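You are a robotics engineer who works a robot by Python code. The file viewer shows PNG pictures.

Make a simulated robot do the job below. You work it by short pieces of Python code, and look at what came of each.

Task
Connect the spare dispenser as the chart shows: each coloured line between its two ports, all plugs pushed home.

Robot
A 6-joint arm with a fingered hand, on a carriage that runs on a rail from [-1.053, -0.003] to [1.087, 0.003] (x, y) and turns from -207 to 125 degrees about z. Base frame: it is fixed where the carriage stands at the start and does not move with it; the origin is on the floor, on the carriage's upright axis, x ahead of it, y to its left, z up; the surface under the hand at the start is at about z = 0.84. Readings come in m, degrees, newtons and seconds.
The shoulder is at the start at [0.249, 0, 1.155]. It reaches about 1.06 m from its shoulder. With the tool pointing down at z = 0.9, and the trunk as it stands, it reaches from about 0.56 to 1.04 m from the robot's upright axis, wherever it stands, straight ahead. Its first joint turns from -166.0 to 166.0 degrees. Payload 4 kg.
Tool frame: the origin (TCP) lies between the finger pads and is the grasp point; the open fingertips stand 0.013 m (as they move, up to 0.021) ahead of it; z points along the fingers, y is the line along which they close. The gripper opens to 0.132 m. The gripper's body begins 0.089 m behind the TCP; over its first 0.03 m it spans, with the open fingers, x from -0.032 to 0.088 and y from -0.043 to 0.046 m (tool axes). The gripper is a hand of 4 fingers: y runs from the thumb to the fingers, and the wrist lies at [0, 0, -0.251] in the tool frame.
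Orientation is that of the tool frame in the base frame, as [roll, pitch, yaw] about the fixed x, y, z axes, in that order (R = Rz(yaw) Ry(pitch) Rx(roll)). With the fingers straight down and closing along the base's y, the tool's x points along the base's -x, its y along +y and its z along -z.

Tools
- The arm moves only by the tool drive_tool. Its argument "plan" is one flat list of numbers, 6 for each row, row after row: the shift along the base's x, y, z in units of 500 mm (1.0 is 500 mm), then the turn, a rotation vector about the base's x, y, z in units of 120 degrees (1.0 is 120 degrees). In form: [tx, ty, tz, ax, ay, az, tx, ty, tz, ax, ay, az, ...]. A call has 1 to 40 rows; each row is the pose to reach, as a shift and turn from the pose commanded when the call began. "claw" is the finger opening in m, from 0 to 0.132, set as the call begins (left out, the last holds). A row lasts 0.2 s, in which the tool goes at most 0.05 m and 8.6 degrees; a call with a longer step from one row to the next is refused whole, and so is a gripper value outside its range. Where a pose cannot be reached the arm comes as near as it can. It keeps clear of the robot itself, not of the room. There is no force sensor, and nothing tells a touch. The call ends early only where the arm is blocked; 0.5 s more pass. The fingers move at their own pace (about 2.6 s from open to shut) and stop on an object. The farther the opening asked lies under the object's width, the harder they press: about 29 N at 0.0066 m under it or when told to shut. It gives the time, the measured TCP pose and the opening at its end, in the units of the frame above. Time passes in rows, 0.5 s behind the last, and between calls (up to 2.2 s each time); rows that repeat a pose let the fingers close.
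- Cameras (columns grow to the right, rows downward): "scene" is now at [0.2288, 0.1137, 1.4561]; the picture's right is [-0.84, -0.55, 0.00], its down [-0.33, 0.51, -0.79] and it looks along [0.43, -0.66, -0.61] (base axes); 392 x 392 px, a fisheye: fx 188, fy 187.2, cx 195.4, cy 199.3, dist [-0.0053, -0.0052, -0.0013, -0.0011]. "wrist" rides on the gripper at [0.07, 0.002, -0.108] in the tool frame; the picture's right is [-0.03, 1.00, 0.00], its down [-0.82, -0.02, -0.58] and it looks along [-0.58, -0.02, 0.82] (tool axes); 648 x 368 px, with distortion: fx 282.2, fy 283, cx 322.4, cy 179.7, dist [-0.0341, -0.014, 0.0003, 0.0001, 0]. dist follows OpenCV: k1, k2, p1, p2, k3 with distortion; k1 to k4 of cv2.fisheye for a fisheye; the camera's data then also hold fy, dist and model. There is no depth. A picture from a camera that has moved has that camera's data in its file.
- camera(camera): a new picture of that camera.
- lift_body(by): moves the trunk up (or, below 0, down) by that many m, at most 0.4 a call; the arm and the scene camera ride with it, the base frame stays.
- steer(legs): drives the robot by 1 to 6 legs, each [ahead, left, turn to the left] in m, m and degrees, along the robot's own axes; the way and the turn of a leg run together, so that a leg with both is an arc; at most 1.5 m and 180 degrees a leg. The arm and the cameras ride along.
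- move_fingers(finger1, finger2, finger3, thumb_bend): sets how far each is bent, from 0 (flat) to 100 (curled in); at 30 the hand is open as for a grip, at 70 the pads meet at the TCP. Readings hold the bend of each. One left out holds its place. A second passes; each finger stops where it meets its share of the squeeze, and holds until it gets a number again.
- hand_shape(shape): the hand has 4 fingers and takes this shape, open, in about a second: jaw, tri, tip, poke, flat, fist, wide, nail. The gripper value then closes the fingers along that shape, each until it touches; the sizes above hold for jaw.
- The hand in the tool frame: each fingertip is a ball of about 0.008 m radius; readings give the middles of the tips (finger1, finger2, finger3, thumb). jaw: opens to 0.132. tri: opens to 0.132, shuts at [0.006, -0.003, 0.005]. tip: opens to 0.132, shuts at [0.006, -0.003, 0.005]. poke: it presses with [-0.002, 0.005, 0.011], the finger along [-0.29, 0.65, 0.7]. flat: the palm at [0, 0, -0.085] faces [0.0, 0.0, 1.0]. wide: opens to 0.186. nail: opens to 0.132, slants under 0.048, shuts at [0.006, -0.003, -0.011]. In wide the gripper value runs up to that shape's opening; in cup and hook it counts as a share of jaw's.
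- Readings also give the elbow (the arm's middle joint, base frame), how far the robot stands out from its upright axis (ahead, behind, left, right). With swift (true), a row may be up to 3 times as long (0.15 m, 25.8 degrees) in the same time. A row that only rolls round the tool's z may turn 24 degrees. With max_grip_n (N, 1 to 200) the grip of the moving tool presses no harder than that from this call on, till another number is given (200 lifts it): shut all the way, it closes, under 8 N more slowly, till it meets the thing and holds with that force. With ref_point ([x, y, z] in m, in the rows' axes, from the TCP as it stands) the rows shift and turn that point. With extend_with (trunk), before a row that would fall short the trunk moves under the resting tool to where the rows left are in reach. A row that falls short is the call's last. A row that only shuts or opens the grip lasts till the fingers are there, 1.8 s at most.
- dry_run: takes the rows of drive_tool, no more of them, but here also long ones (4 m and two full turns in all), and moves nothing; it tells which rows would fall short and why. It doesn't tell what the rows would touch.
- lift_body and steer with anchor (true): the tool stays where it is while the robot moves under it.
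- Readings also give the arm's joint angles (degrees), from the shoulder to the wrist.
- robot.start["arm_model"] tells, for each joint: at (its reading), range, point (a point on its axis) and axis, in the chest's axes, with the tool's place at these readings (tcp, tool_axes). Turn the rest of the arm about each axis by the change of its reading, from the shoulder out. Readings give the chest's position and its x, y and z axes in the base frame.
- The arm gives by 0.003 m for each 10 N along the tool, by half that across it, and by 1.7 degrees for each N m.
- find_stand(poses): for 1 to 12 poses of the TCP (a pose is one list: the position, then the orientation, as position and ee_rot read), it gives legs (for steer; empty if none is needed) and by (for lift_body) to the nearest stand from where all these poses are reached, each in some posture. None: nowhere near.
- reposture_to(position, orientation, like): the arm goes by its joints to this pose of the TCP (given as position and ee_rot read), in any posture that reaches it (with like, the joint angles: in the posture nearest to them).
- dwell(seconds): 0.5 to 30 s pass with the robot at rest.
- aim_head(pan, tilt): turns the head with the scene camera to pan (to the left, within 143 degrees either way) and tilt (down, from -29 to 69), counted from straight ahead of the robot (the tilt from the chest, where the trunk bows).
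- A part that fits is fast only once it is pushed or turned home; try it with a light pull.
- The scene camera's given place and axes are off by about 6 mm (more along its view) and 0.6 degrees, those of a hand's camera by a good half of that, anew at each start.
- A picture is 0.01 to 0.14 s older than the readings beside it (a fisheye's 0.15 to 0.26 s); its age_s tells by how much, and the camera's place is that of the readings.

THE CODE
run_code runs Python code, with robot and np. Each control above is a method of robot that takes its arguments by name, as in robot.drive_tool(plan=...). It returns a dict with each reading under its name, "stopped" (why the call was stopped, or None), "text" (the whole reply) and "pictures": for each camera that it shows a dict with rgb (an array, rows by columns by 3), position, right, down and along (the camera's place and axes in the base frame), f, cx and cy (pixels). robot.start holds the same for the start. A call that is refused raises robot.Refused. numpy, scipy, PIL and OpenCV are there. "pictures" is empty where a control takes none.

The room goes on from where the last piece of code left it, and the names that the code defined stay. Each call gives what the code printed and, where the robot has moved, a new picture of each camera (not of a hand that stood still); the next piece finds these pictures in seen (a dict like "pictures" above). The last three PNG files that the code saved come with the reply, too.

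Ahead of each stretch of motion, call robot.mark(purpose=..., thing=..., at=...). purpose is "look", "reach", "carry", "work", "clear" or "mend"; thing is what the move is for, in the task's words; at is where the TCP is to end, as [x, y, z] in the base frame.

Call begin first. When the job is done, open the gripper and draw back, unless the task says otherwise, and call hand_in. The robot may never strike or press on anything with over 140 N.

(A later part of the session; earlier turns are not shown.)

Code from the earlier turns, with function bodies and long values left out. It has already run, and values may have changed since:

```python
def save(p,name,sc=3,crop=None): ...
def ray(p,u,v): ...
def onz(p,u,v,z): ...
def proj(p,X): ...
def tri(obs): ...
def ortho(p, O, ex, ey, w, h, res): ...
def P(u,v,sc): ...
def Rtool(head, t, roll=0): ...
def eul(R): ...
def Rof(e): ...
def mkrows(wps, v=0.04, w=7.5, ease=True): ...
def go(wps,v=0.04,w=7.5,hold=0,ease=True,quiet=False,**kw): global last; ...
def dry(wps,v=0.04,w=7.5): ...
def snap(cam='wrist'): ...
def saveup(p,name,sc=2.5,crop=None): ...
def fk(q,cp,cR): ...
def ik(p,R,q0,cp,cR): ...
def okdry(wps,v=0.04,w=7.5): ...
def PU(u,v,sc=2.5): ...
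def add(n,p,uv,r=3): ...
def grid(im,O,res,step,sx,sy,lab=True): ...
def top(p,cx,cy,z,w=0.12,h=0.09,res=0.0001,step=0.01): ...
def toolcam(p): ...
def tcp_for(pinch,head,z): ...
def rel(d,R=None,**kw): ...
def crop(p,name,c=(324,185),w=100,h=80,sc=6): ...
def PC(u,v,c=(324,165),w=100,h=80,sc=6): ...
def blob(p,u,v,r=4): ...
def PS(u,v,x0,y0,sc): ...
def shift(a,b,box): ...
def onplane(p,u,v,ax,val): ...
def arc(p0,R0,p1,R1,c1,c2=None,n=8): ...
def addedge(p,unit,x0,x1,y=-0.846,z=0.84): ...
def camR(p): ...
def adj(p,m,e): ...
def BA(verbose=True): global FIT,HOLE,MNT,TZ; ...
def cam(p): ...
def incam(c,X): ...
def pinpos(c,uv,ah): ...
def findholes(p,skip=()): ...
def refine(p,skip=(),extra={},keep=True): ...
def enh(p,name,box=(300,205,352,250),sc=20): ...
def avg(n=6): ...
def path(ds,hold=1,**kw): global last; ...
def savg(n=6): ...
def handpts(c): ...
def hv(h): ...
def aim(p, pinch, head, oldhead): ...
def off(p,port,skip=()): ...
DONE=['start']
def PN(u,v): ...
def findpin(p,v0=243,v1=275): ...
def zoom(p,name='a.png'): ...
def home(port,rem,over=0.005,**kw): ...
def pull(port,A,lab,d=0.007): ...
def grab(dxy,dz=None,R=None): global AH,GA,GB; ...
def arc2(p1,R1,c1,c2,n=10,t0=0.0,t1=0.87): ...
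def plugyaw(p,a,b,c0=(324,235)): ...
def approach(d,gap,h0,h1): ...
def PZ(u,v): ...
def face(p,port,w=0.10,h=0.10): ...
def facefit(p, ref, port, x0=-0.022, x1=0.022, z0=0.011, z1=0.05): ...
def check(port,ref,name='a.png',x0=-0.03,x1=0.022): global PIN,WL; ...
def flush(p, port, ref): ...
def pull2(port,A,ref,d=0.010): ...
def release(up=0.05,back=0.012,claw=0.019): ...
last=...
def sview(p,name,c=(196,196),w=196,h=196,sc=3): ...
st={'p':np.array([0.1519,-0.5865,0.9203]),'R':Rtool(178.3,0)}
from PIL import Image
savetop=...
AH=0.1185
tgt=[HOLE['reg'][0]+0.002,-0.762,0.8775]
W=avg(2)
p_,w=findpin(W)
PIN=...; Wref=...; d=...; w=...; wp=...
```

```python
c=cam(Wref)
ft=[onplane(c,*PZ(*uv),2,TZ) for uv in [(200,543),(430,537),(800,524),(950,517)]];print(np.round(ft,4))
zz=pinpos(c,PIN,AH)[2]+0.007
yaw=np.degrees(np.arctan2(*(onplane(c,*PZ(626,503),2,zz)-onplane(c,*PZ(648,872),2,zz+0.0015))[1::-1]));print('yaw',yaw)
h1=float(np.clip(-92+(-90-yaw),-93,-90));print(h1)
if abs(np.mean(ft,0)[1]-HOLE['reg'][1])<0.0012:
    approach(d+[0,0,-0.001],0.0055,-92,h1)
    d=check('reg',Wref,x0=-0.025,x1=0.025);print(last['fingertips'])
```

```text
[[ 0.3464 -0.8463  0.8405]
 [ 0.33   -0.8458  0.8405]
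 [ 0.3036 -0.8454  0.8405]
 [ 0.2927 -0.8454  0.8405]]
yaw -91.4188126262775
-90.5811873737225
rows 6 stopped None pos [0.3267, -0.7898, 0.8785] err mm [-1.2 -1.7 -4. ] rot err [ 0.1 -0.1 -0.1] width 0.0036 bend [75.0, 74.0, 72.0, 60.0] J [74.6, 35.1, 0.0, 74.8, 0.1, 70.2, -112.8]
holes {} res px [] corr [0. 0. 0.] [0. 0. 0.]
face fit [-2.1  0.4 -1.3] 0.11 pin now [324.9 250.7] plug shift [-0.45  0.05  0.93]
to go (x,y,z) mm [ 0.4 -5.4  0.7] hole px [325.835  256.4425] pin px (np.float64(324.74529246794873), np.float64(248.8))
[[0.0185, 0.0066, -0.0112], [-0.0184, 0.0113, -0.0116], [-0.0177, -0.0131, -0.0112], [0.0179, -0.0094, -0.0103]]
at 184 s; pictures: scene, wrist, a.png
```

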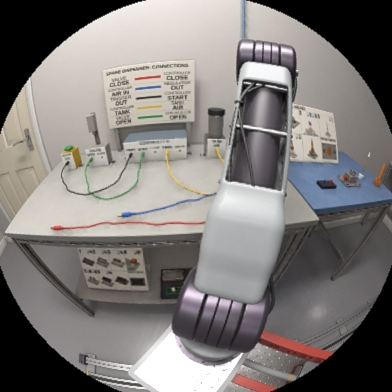

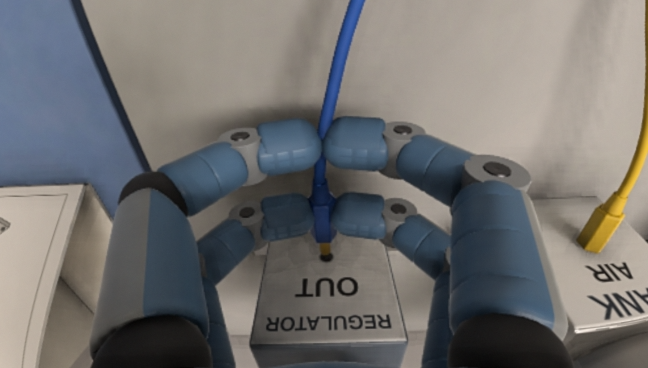

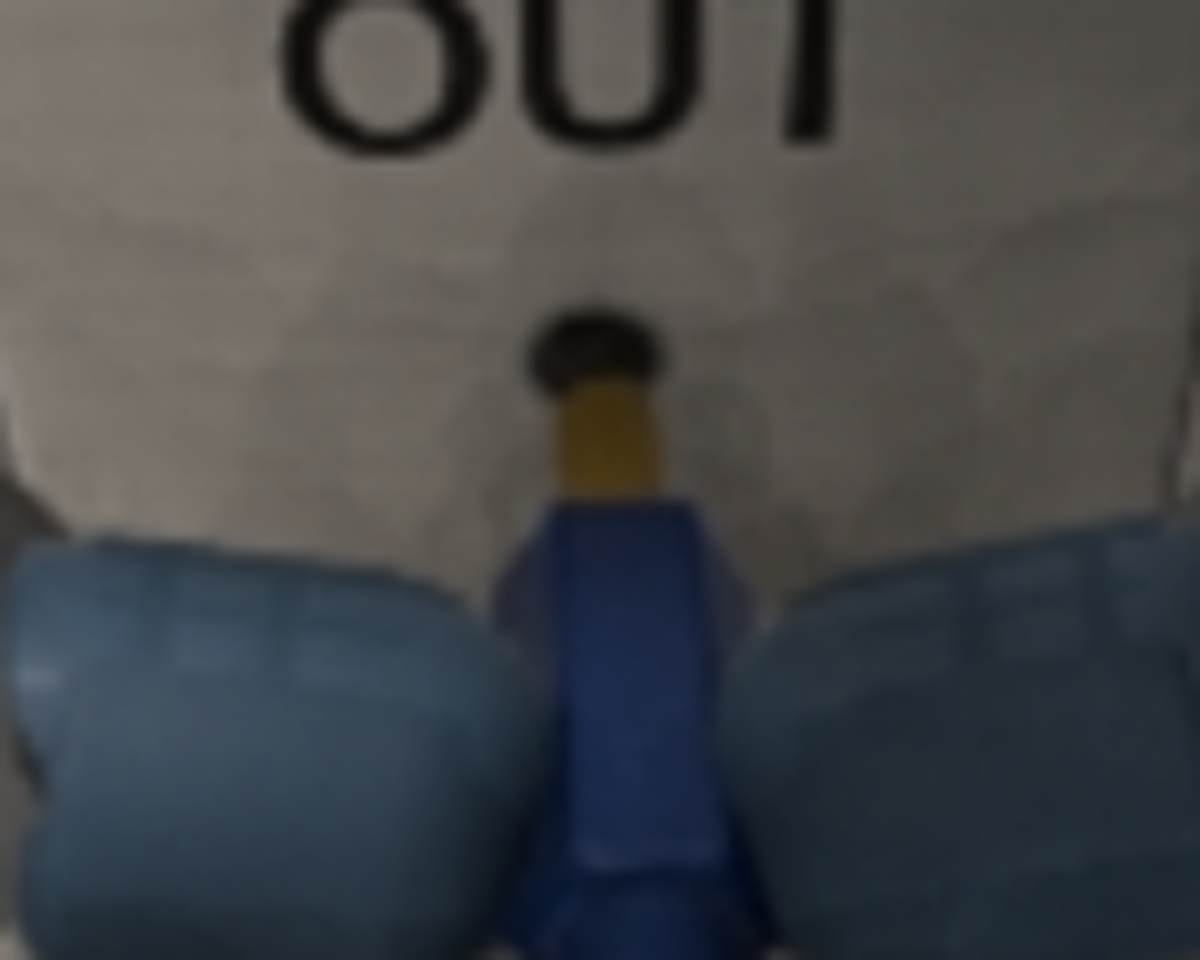

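```python
robot.mark(purpose="work",thing="push the blue plug home in REGULATOR OUT",at=[float(a) for a in st['p']+[0,-0.024,0]])
path([[0.0004,-0.002,0.0004],[0.0004,-0.004,0.0004],[0.0004,-0.006,0.0004],[0.0004,-0.0085,0.0004]],hold=1)
d=check('reg',Wref,x0=-0.025,x1=0.025)
```

```text
stopped None cmd [ 0.3283 -0.7966  0.8829] pos [0.3279, -0.7977, 0.8798] rot [179.9, -0.1, 89.2] width 0.0034 bend [75.0, 74.0, 72.0, 60.0]
holes {} res px [] corr [0. 0. 0.] [0. 0. 0.]
face fit [-1.  -0.8 -1.7] 0.13 pin now [323.5 245.7] plug shift [-1.32 -0.28  0.88]
to go (x,y,z) mm [-0.6  1.7 -0.4] hole px [323.5527 246.0934] pin px (np.float64(324.74529246794873), np.float64(248.8))
at 185 s; pictures: scene, wrist, a.png
```

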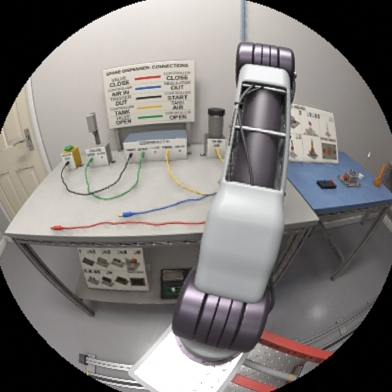

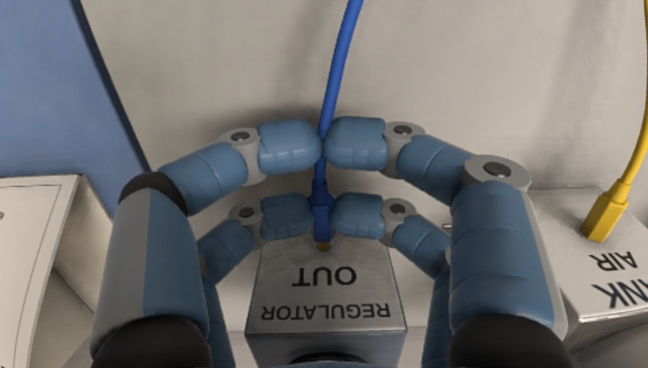

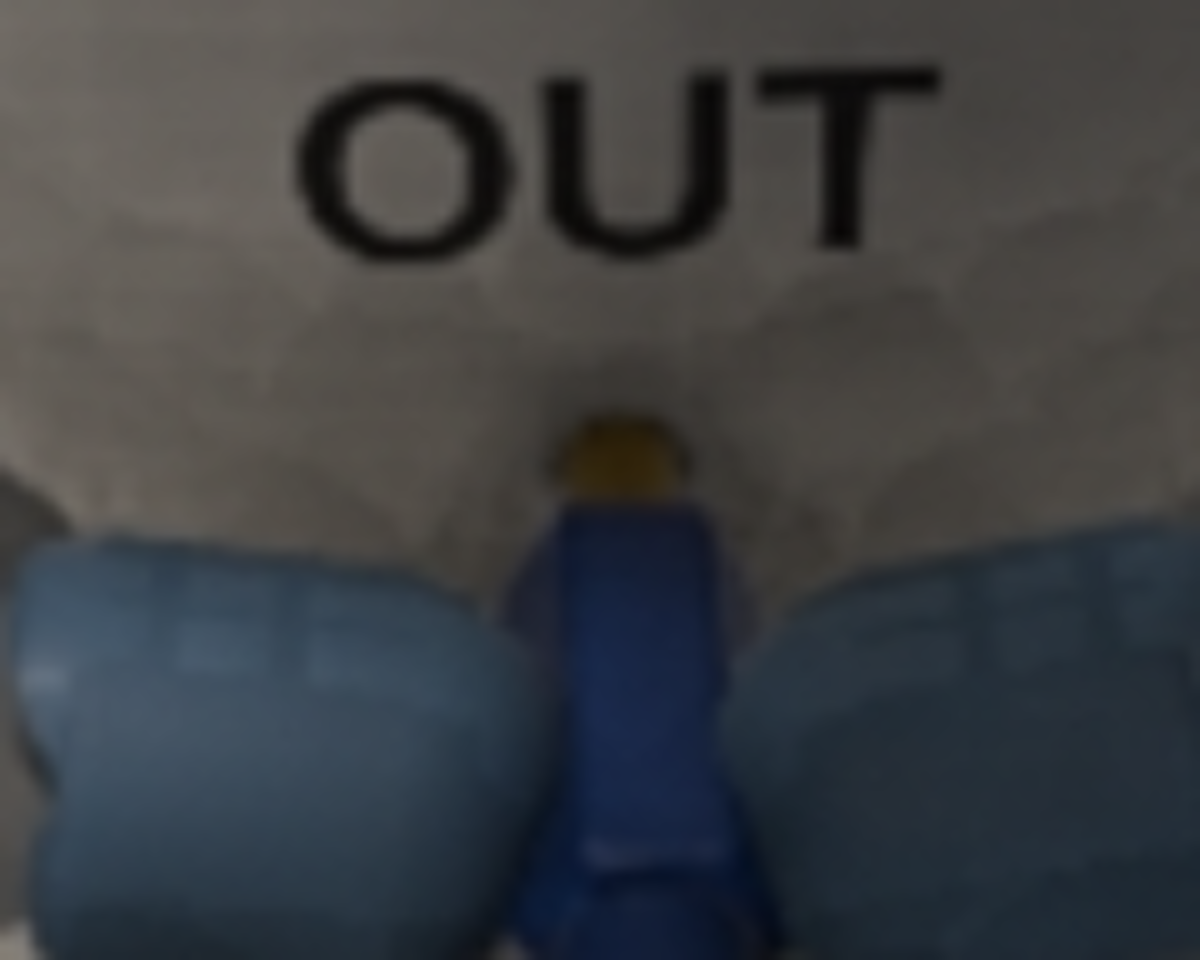

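```python
def home2(port,rem,dx=0,dz=0,over=0.005,**kw):
    D=rem+over;n=int(np.ceil(D/0.003))
    path([[dx,-D*k/n,dz] for k in range(1,n+1)],hold=1,**kw)
    A=avg(3);refine(A,skip=DONE+[port],keep=False);zoom(A,'a.png');flush(A,port,Wref);off(A,port)
    print('cmd-cam y',st['p'][1]-cam(A)['position'][1],'flat top edge if flush',(293-1-proj(cam(A),HOLE[port]+[0,0,0.006])[0,1]+.5)*10,last['fingertips'])
    return A
A=home2('reg',0.0115,-0.0005,-0.0004,max_grip_n=18)
```

```text
stopped None cmd [ 0.3278 -0.8131  0.8825] pos [0.327, -0.8094, 0.8795] rot [179.7, -0.2, 89.2] width 0.0024 bend [75.0, 74.0, 72.0, 86.0]
holes {} res px [] corr [0. 0. 0.] [0. 0. 0.]
fit 0.17 ridge end if flush (zoom px) [np.float64(624.3992915970819)] [np.float64(506.71934175048676)]
to go (x,y,z) mm [-0.4 14.4  1.3] hole px [322.9905 231.6369] pin px (np.float64(324.74529246794873), np.float64(248.8))
cmd-cam y -0.07236396945969625 flat top edge if flush 520.4732865034985 [[0.0182, 0.0054, -0.0111], [-0.0181, 0.0085, -0.0123], [-0.0177, -0.0131, -0.0112], [0.0186, -0.0075, -0.0114]]
at 187 s; pictures: scene, wrist, a.png
```

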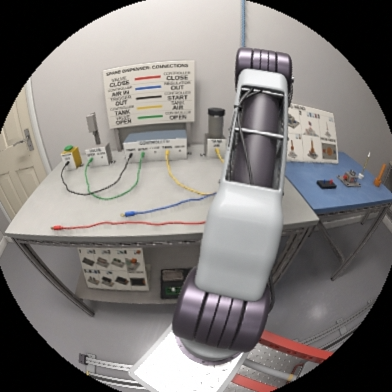

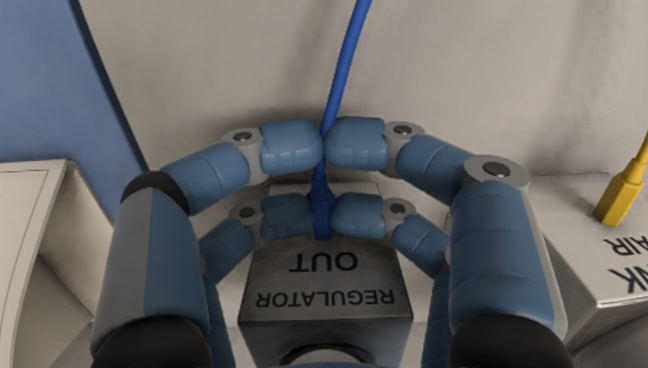

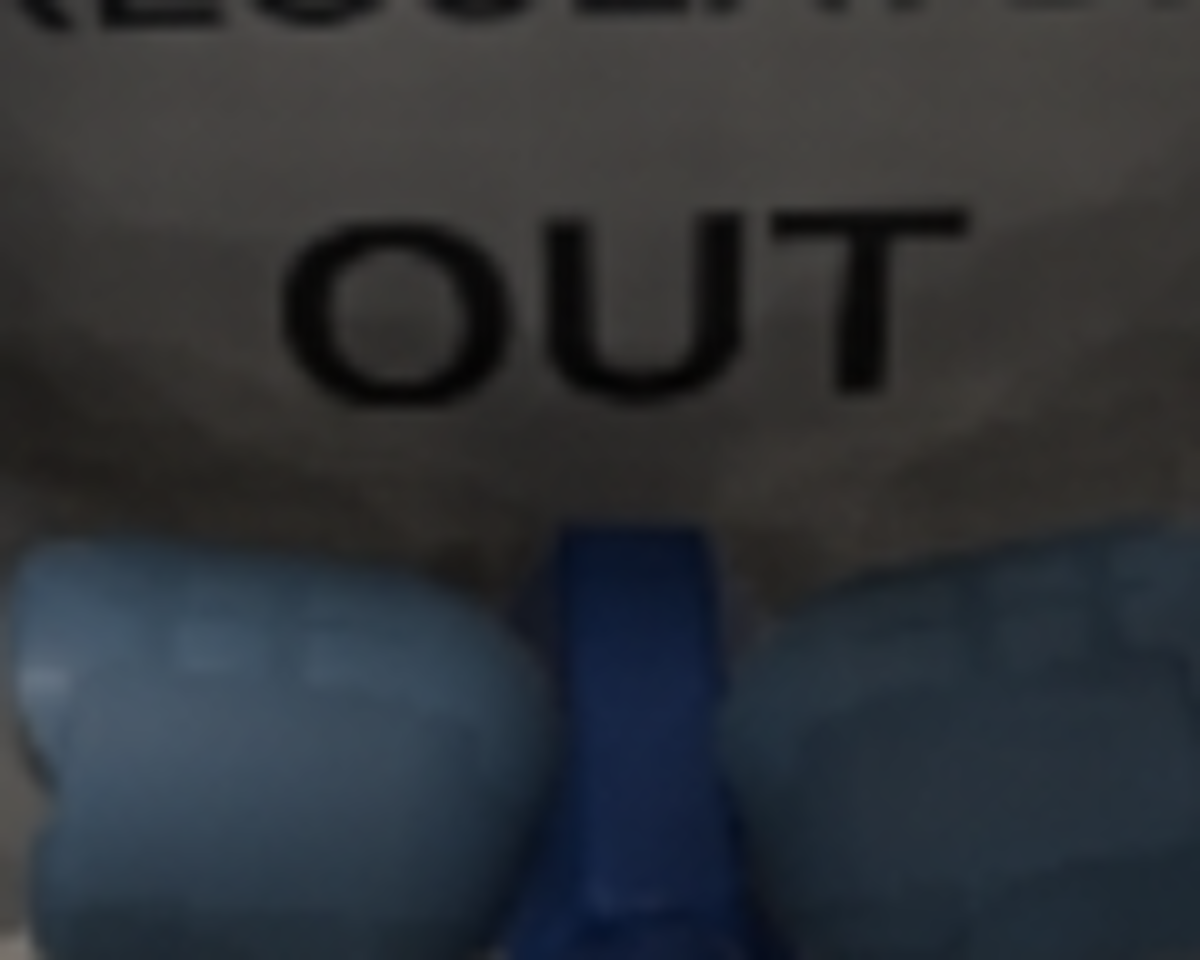

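```python
B=pull2('reg',A,Wref)
S=savg(5)
im=top(S,0.80,-0.53,TZ+0.006,0.3,0.2,0.0003,0.02);(im if hasattr(im,'save') else Image.fromarray(im)).save('a.png')
```

```text
stopped None cmd [ 0.3278 -0.8031  0.8825] pos [0.3285, -0.8067, 0.8797] rot [179.9, 0.1, 89.3] width 0.0024 bend [75.0, 74.0, 72.0, 60.0]
holes {} res px [] corr [0. 0. 0.] [0. 0. 0.]
fit 0.16 ridge end if flush (zoom px) [np.float64(634.090192514231)] [np.float64(476.81139622604974)]
to go (x,y,z) mm [-1.  10.9 -0.1] hole px [322.0568 234.5601] pin px (np.float64(324.74529246794873), np.float64(248.8))
cmd-cam y -0.06591365047332176 plug [-1.42  2.59  0.93] label [-1.09  3.06  0.97] [[0.0178, 0.0066, -0.0099], [-0.0188, 0.0086, -0.0112], [-0.018, -0.0148, -0.0109], [0.0192, -0.0088, -0.0103]]
at 188 s; pictures: scene, wrist, b.png, a.png
```

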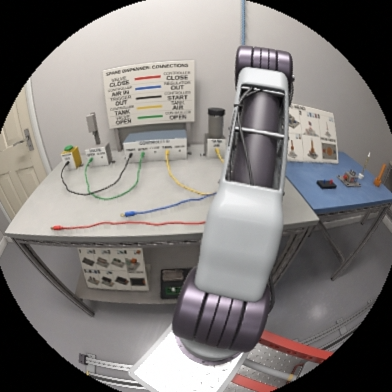

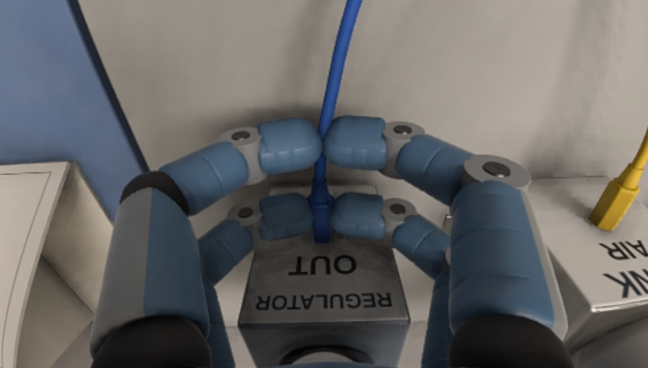

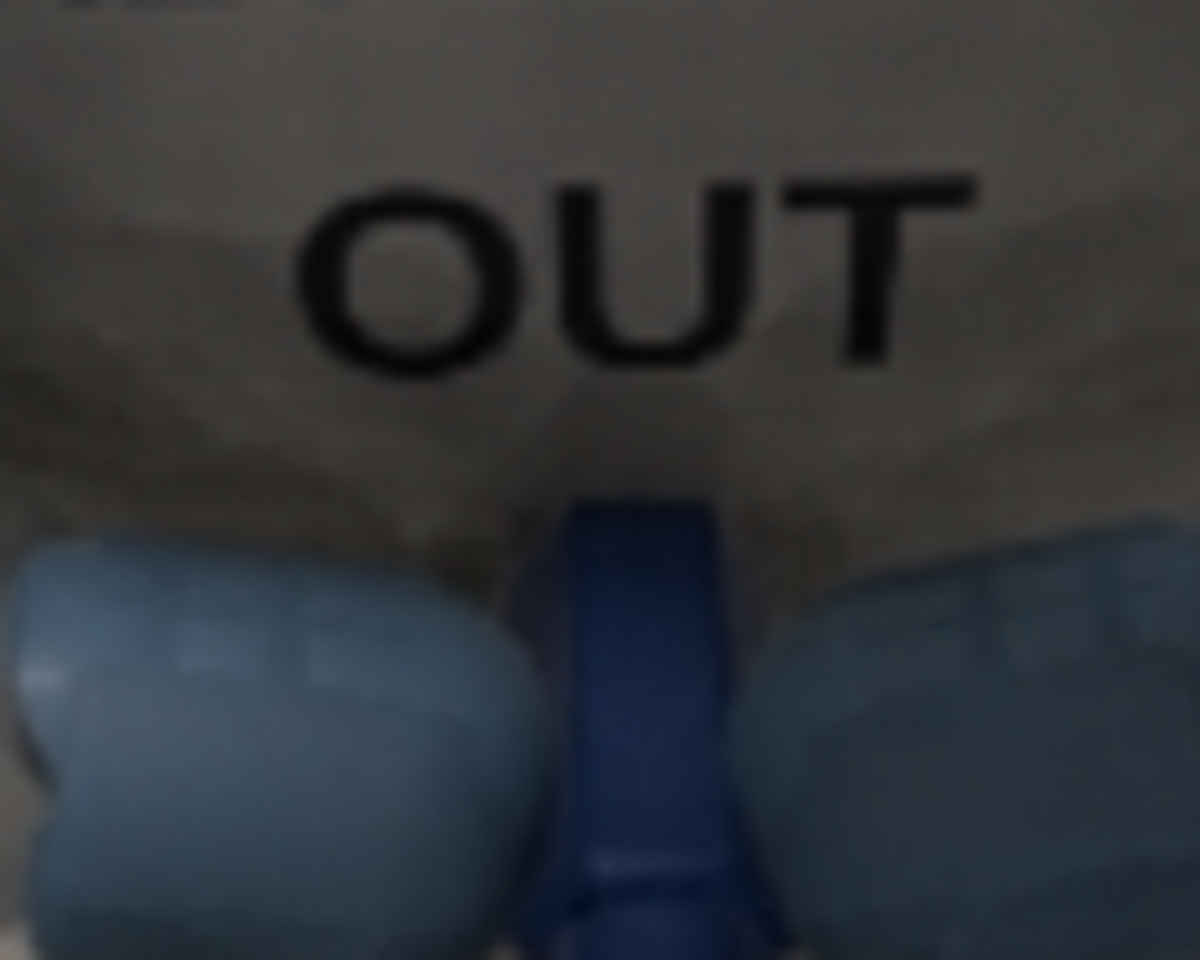

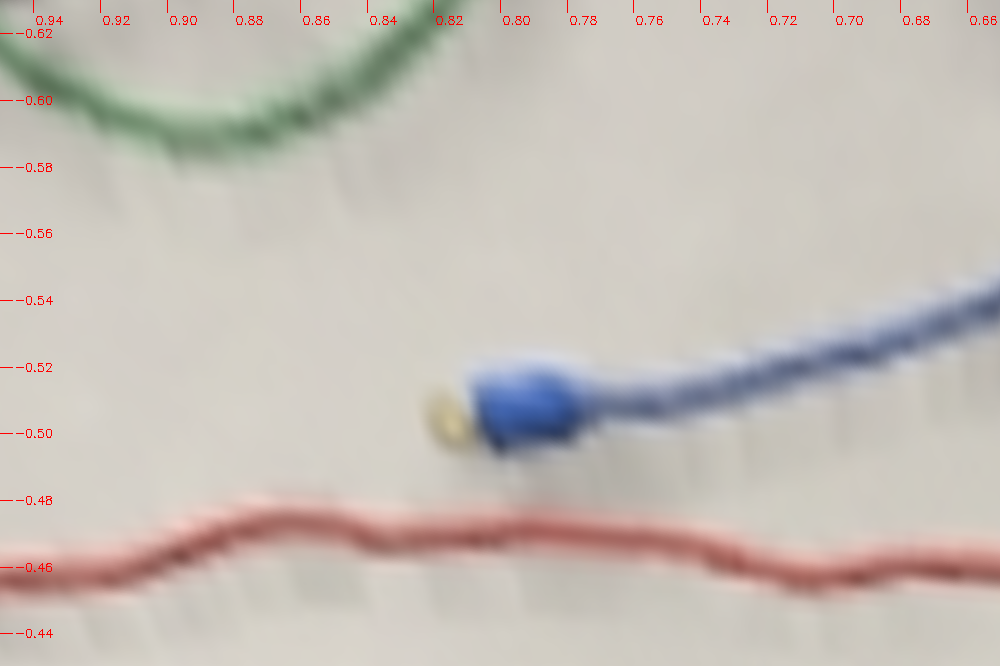

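```python
DONE.append('reg')
release(up=0.045,back=0.015,claw=0.022)
robot.mark(purpose="reach",thing="blue line's far plug",at=[0.763,-0.498,0.839])
wp=arc2([0.762,-0.497,0.883],Rtool(5,0),[0.40,-0.70,0.935],[0.70,-0.54,0.925],n=12,t0=0.05,t1=0.95)
if okdry(wp):
    go(wp,v=0.04,w=8.2,hold=1)
    W=avg(3);refine(W,skip=DONE,keep=False);saveup(W,'b.png',2)
    print(handpts(cam(W)));savetop(W,0.775,-0.497)
```

```text
stopped None cmd [ 0.3278 -0.7881  0.9275] pos [0.3268, -0.7895, 0.9257] rot [179.9, 0.0, 89.3] width 0.0215 bend [69.0, 69.0, 69.0, 52.0]
rows 17 stopped None pos [0.7624, -0.4978, 0.882] err mm [ 0.4 -0.8 -1. ] rot err [-0.   0.1 -0.1] width 0.0215 bend [69.0, 69.0, 69.0, 52.0] J [20.2, -2.6, 0.0, 128.8, -0.1, 53.9, -154.1]
holes {} res px [] corr [0. 0. 0.] [0. 0. 0.]
(array([ 0.7812, -0.4961,  0.8767]), array([ 0.7453, -0.4984,  0.8768]))
at 193 s; pictures: scene, wrist, b.png, a.png
```

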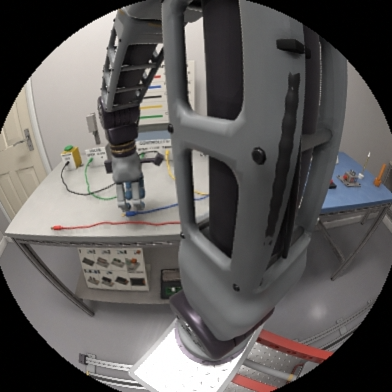

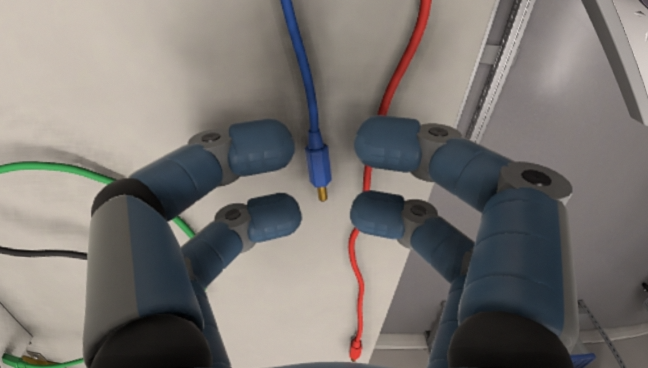

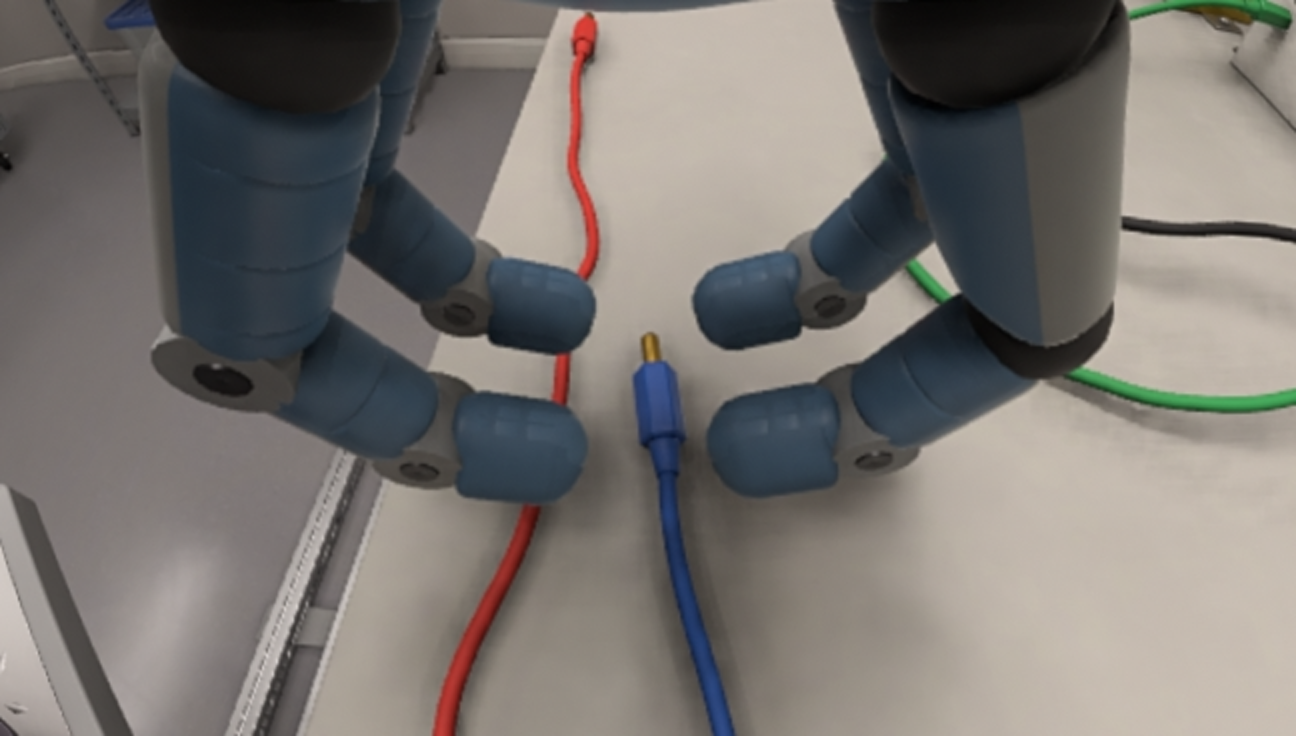

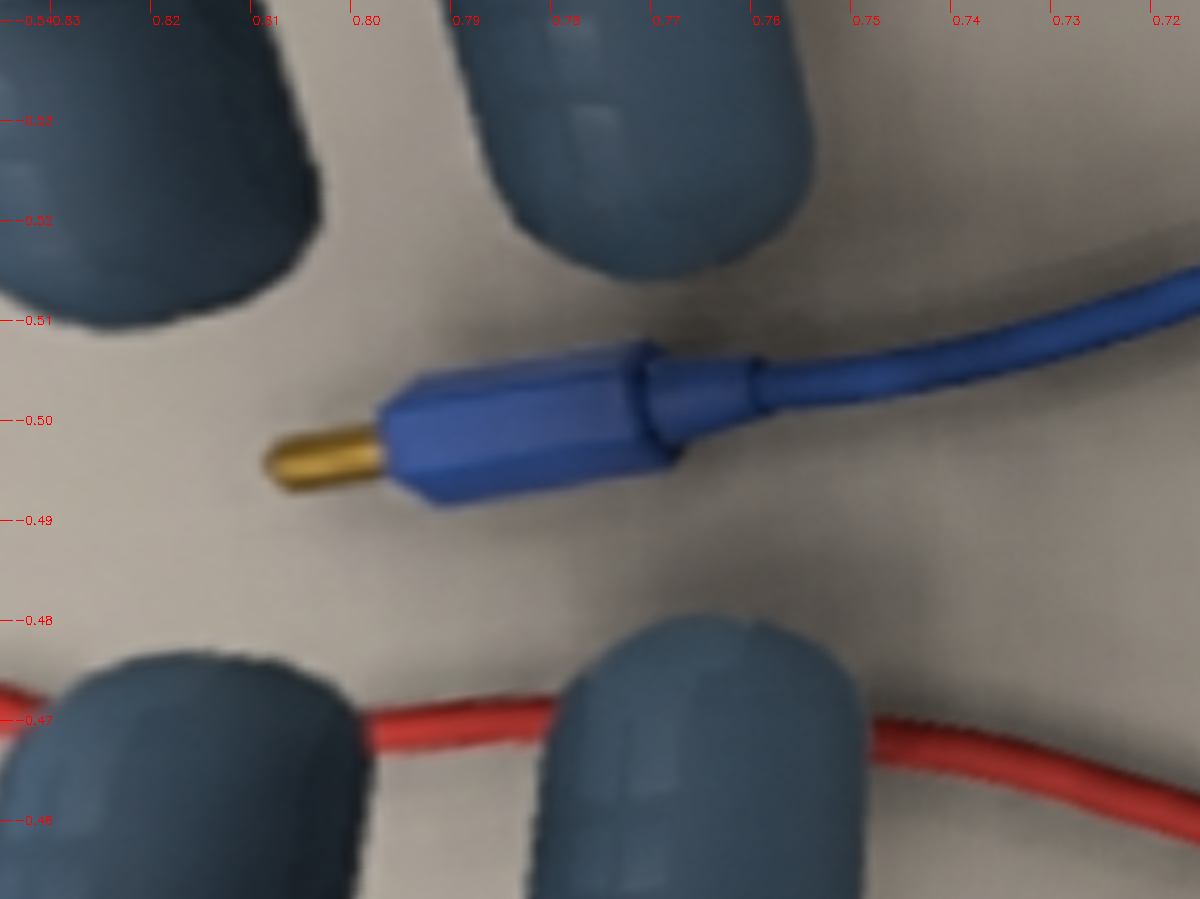

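```python
grab([-0.0032,-0.0057],0.8383-st['p'][2],Rtool(9.5,0))
```

```text
rows 6 stopped None pos [0.7603, -0.5054, 0.8378] err mm [ 1.5 -2.7 -0.5] rot err [ 0.3  0.  -0.1] width 0.0215 bend [69.0, 69.0, 69.0, 52.0] J [21.1, 1.9, 0.0, 131.9, 0.1, 46.4, -159.5]
(array([ 0.7792, -0.5017,  0.8337]), array([ 0.7437, -0.5068,  0.8338]))
rows 5 stopped None pos [0.7603, -0.5051, 0.8381] err mm [ 1.5 -2.4 -0.2] rot err [ 0.3  0.  -0.1] width 0.0032 bend [75.0, 73.0, 72.0, 61.0] J [21.0, 1.9, 0.0, 131.9, 0.1, 46.4, -159.5]
holes {} res px [] corr [0. 0. 0.] [0. 0. 0.]
(array([ 0.7792, -0.5014,  0.8339]), array([ 0.7437, -0.5065,  0.834 ])) [[0.0185, 0.0069, -0.0091], [-0.0185, 0.0123, -0.0111], [-0.0178, -0.0138, -0.0113], [0.0187, -0.0088, -0.0095]]
pin (np.float64(329.475637254902), np.float64(252.05)) 9.9609375 AH 0.1158205042315404
at 197 s; pictures: scene, wrist, a.png, b.png
```

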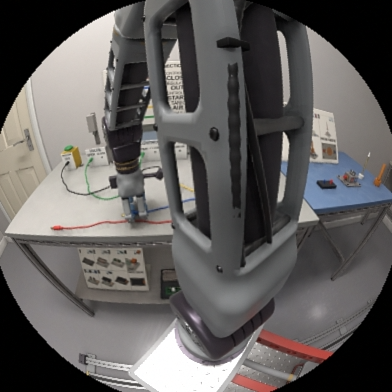

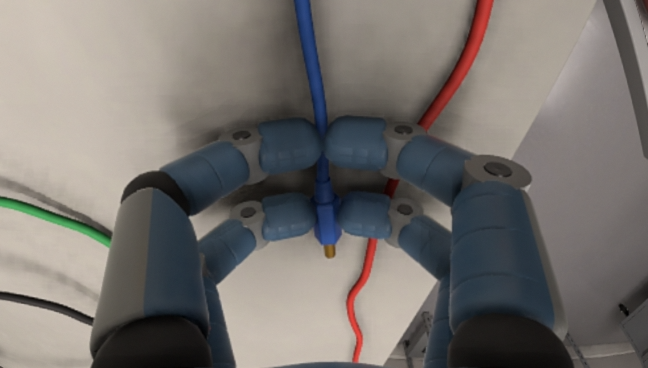

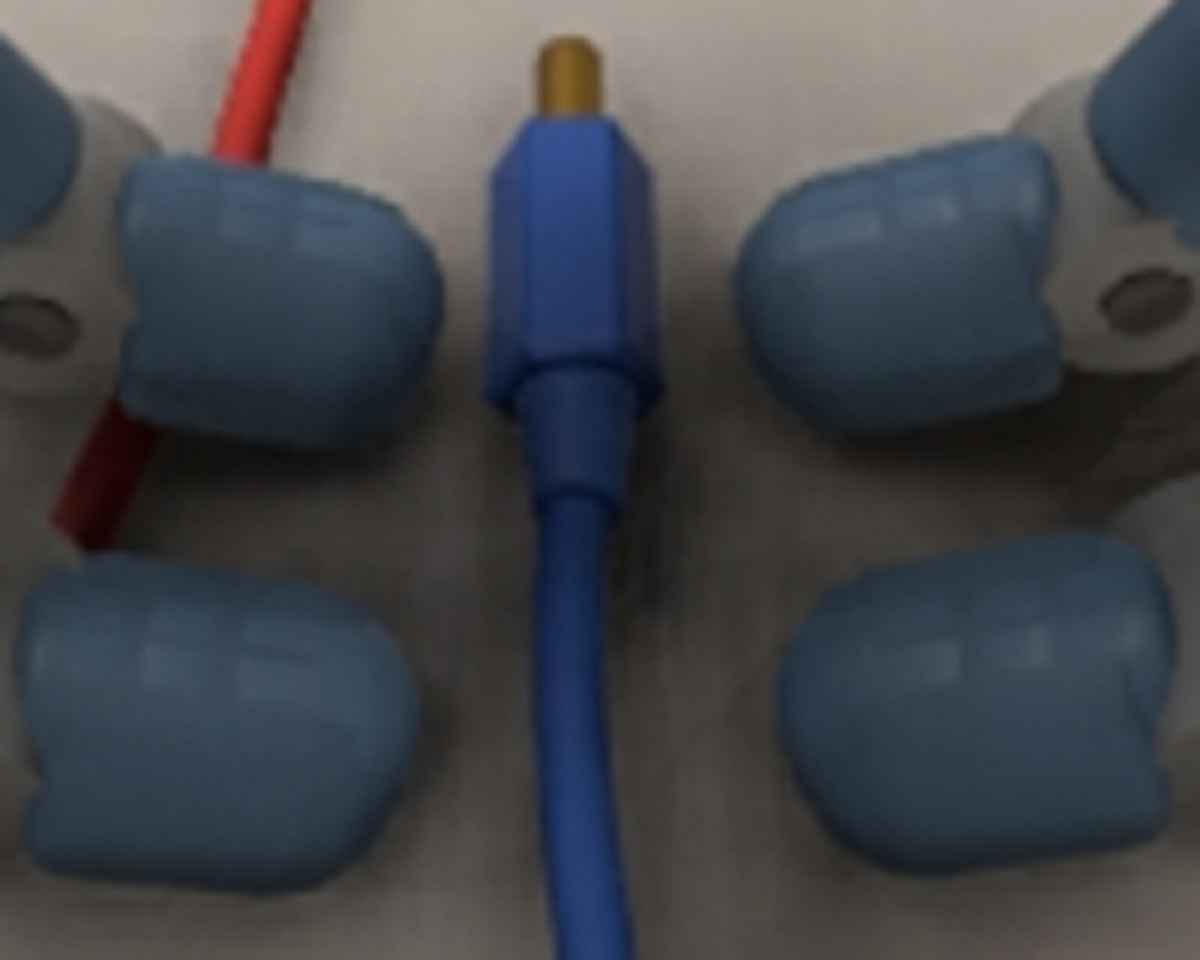

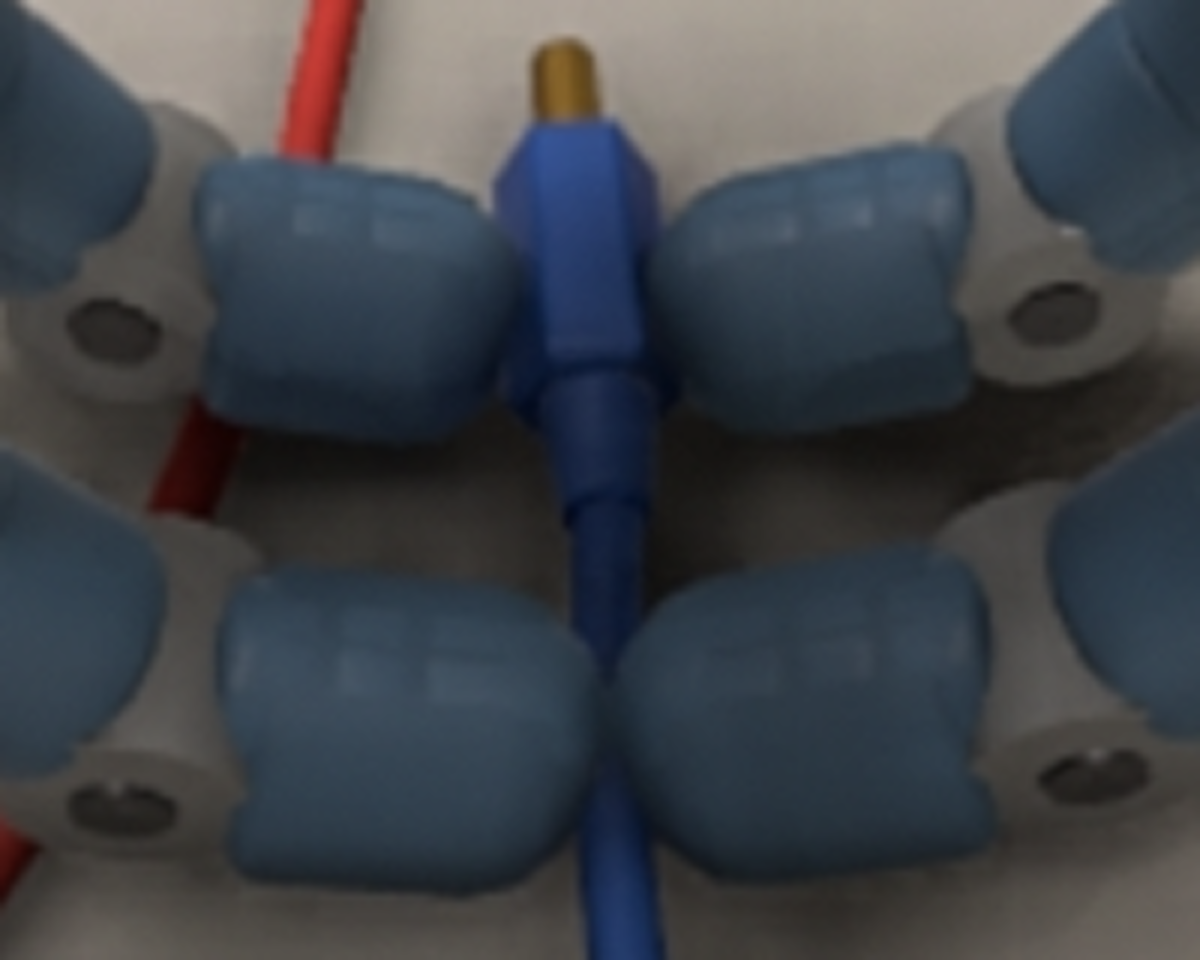

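```python
AH=0.1163
tgt=[HOLE['cair'][0]+0.002,-0.763,0.880]
robot.mark(purpose="carry",thing="blue plug to CONTROLLER AIR IN",at=[float(a) for a in tgt])
path([[0,0,0.004],[0,-0.001,0.011],[-0.001,-0.003,0.019],[-0.004,-0.006,0.027]],hold=0)
W=avg(2);p_,w=findpin(W,238,275);print(p_,w,last['fingertips']);crop(W,'b.png',(324,185))
if 243<p_[1]<262:
    wp=arc2(tgt,Rtool(-92,0),[0.70,-0.54,0.915],[0.63,-0.62,0.905],n=12,t0=0.0,t1=0.85)
    if okdry(wp):
        go(wp,v=0.028,hold=1,max_grip_n=10)
        Wref=avg(3);refine(Wref,skip=DONE,keep=False);PIN,w=findpin(Wref,238,275);print(PIN,w,last['fingertips']);d=off(Wref,'cair');zoom(Wref,'a.png')
        S=savg(4);sview(S,'s.png',(190,200),110,60,6)
```

```text
stopped None cmd [ 0.7548 -0.5087  0.8653] pos [0.7535, -0.5105, 0.8646] rot [179.7, 0.0, -170.6] width 0.0026 bend [75.0, 73.0, 73.0, 61.0]
(np.float64(328.2341485507246), np.float64(246.925)) 9.703125 [[0.0185, 0.0069, -0.0091], [-0.0183, 0.0118, -0.0105], [-0.0177, -0.012, -0.0108], [0.0187, -0.0088, -0.0095]]
rows 19 stopped None pos [0.6312, -0.7634, 0.8771] err mm [-0.1 -0.4 -2.9] rot err [0.1 0.1 0.1] width 0.002 bend [75.0, 73.0, 73.0, 61.0] J [46.1, 24.6, 0.0, 92.8, -0.2, 62.6, -83.1]
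holes {'cair': 0.986} res px [-0. -0.] corr [-0.4  0.2 -0.2] [ 0.01  0.01 -0.01]
(np.float64(327.4954527863777), np.float64(247.675)) 10.09375 [[0.0185, 0.0069, -0.0091], [-0.0182, 0.0109, -0.0124], [-0.0177, -0.012, -0.0108], [0.0184, -0.0078, -0.0103]]
to go (x,y,z) mm [  1.  -34.    1.6] hole px [332.0488 287.9056] pin px (np.float64(327.4954527863777), np.float64(247.675))
at 202 s; pictures: scene, wrist, b.png, a.png, s.png
```

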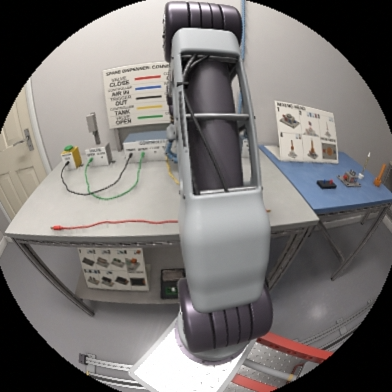

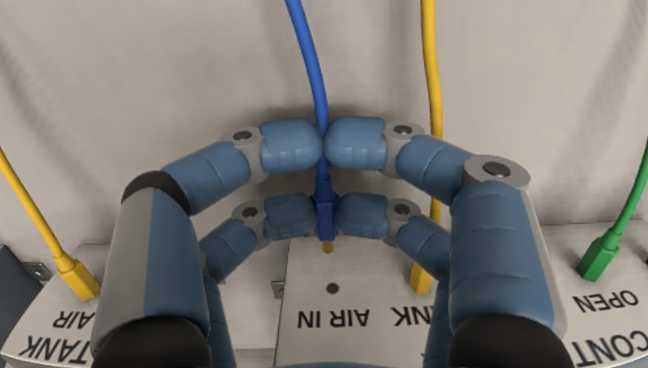

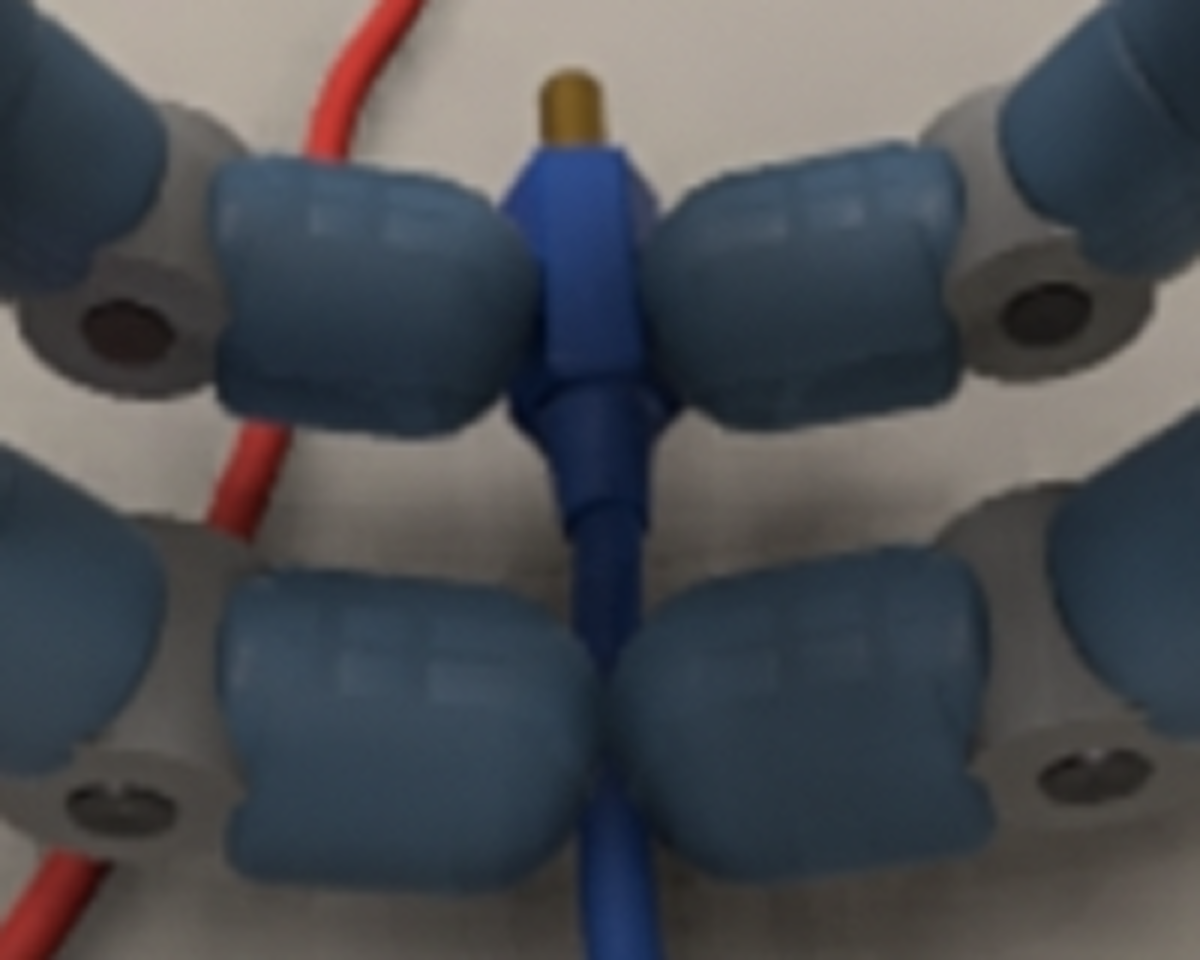

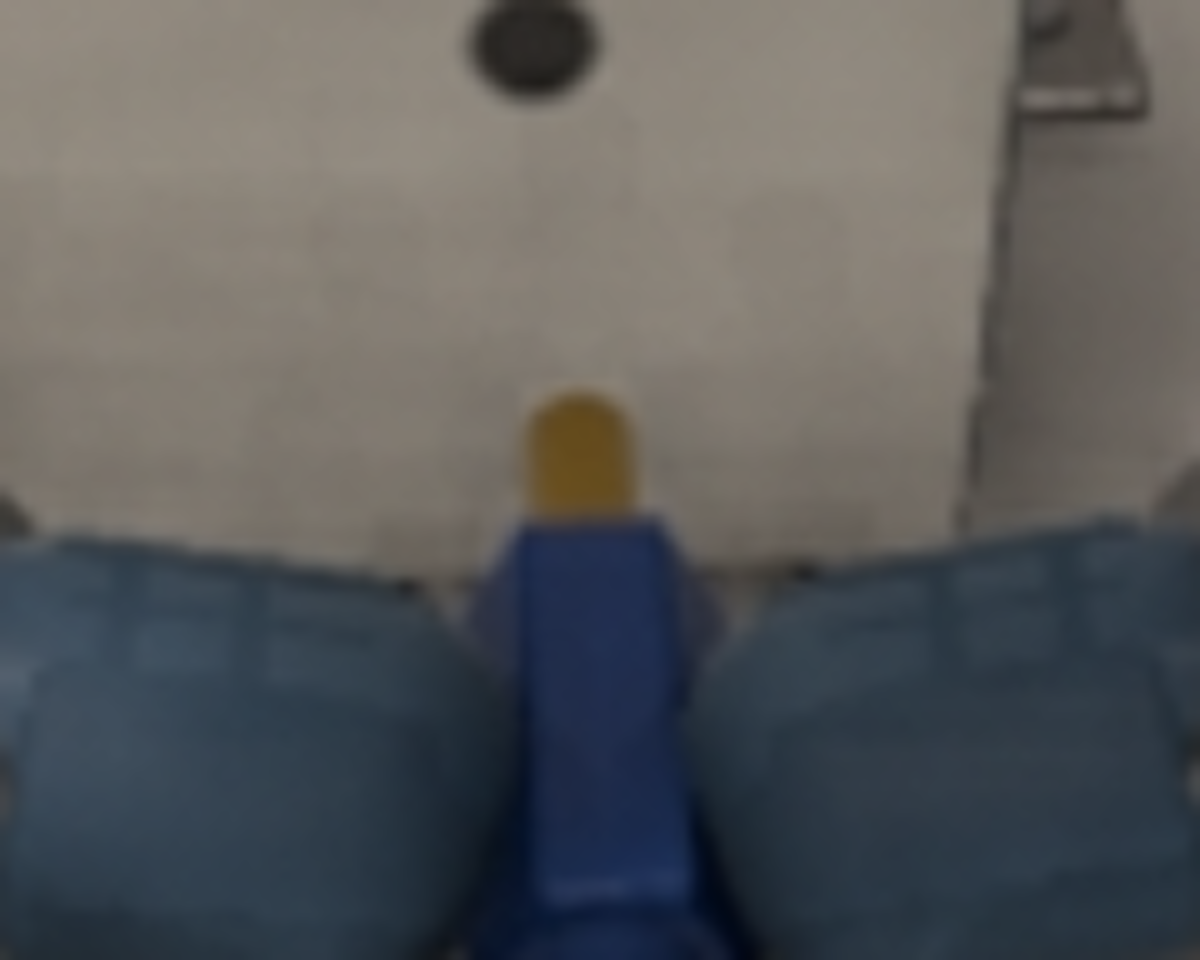

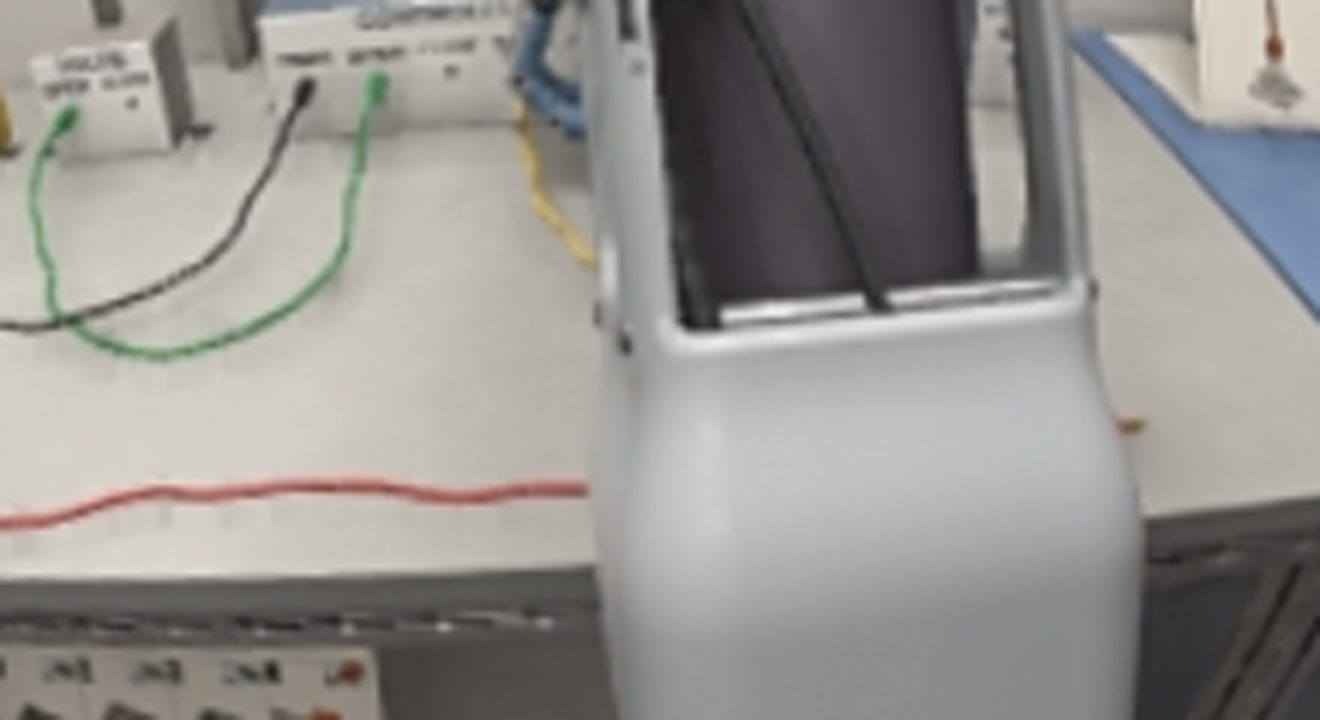

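```python
c=cam(Wref)
print(onplane(c,*PZ(750,570),2,TZ))
zz=pinpos(c,PIN,AH)[2]+0.007
yaw=np.degrees(np.arctan2(*(onplane(c,*PZ(591,520),2,zz)-onplane(c,*PZ(613,903),2,zz+0.0012))[1::-1]));print('yaw',yaw)
h1=float(np.clip(-92+(-90-yaw),-93,-90));print(h1)
approach(d+[0,0,-0.0004],0.0055,-92,h1)
d=check('cair',Wref,x0=-0.022,x1=0.025);print(last['fingertips'])
```

```text
[ 0.6148 -0.8432  0.8405]
yaw -90.87048233273913
-91.12951766726087
rows 7 stopped None pos [0.6317, -0.7939, 0.8794] err mm [ 0.1 -2.4 -1.8] rot err [ 0.1  0.2 -0.3] width 0.002 bend [75.0, 73.0, 73.0, 61.0] J [46.3, 28.4, 0.0, 86.3, -0.2, 65.4, -83.7]
holes {} res px [] corr [0. 0. 0.] [0. 0. 0.]
face fit [-0.4 -0.4 -1.4] 0.13 pin now [327.6 250. ] plug shift [-0.19 -0.54  0.9 ]
to go (x,y,z) mm [-0.1 -3.8 -0.4] hole px [327.6189 251.8253] pin px (np.float64(327.4954527863777), np.float64(247.675))
[[0.0185, 0.0069, -0.0091], [-0.0182, 0.0109, -0.0124], [-0.0177, -0.012, -0.0108], [0.0184, -0.0078, -0.0103]]
at 204 s; pictures: scene, wrist, a.png
```

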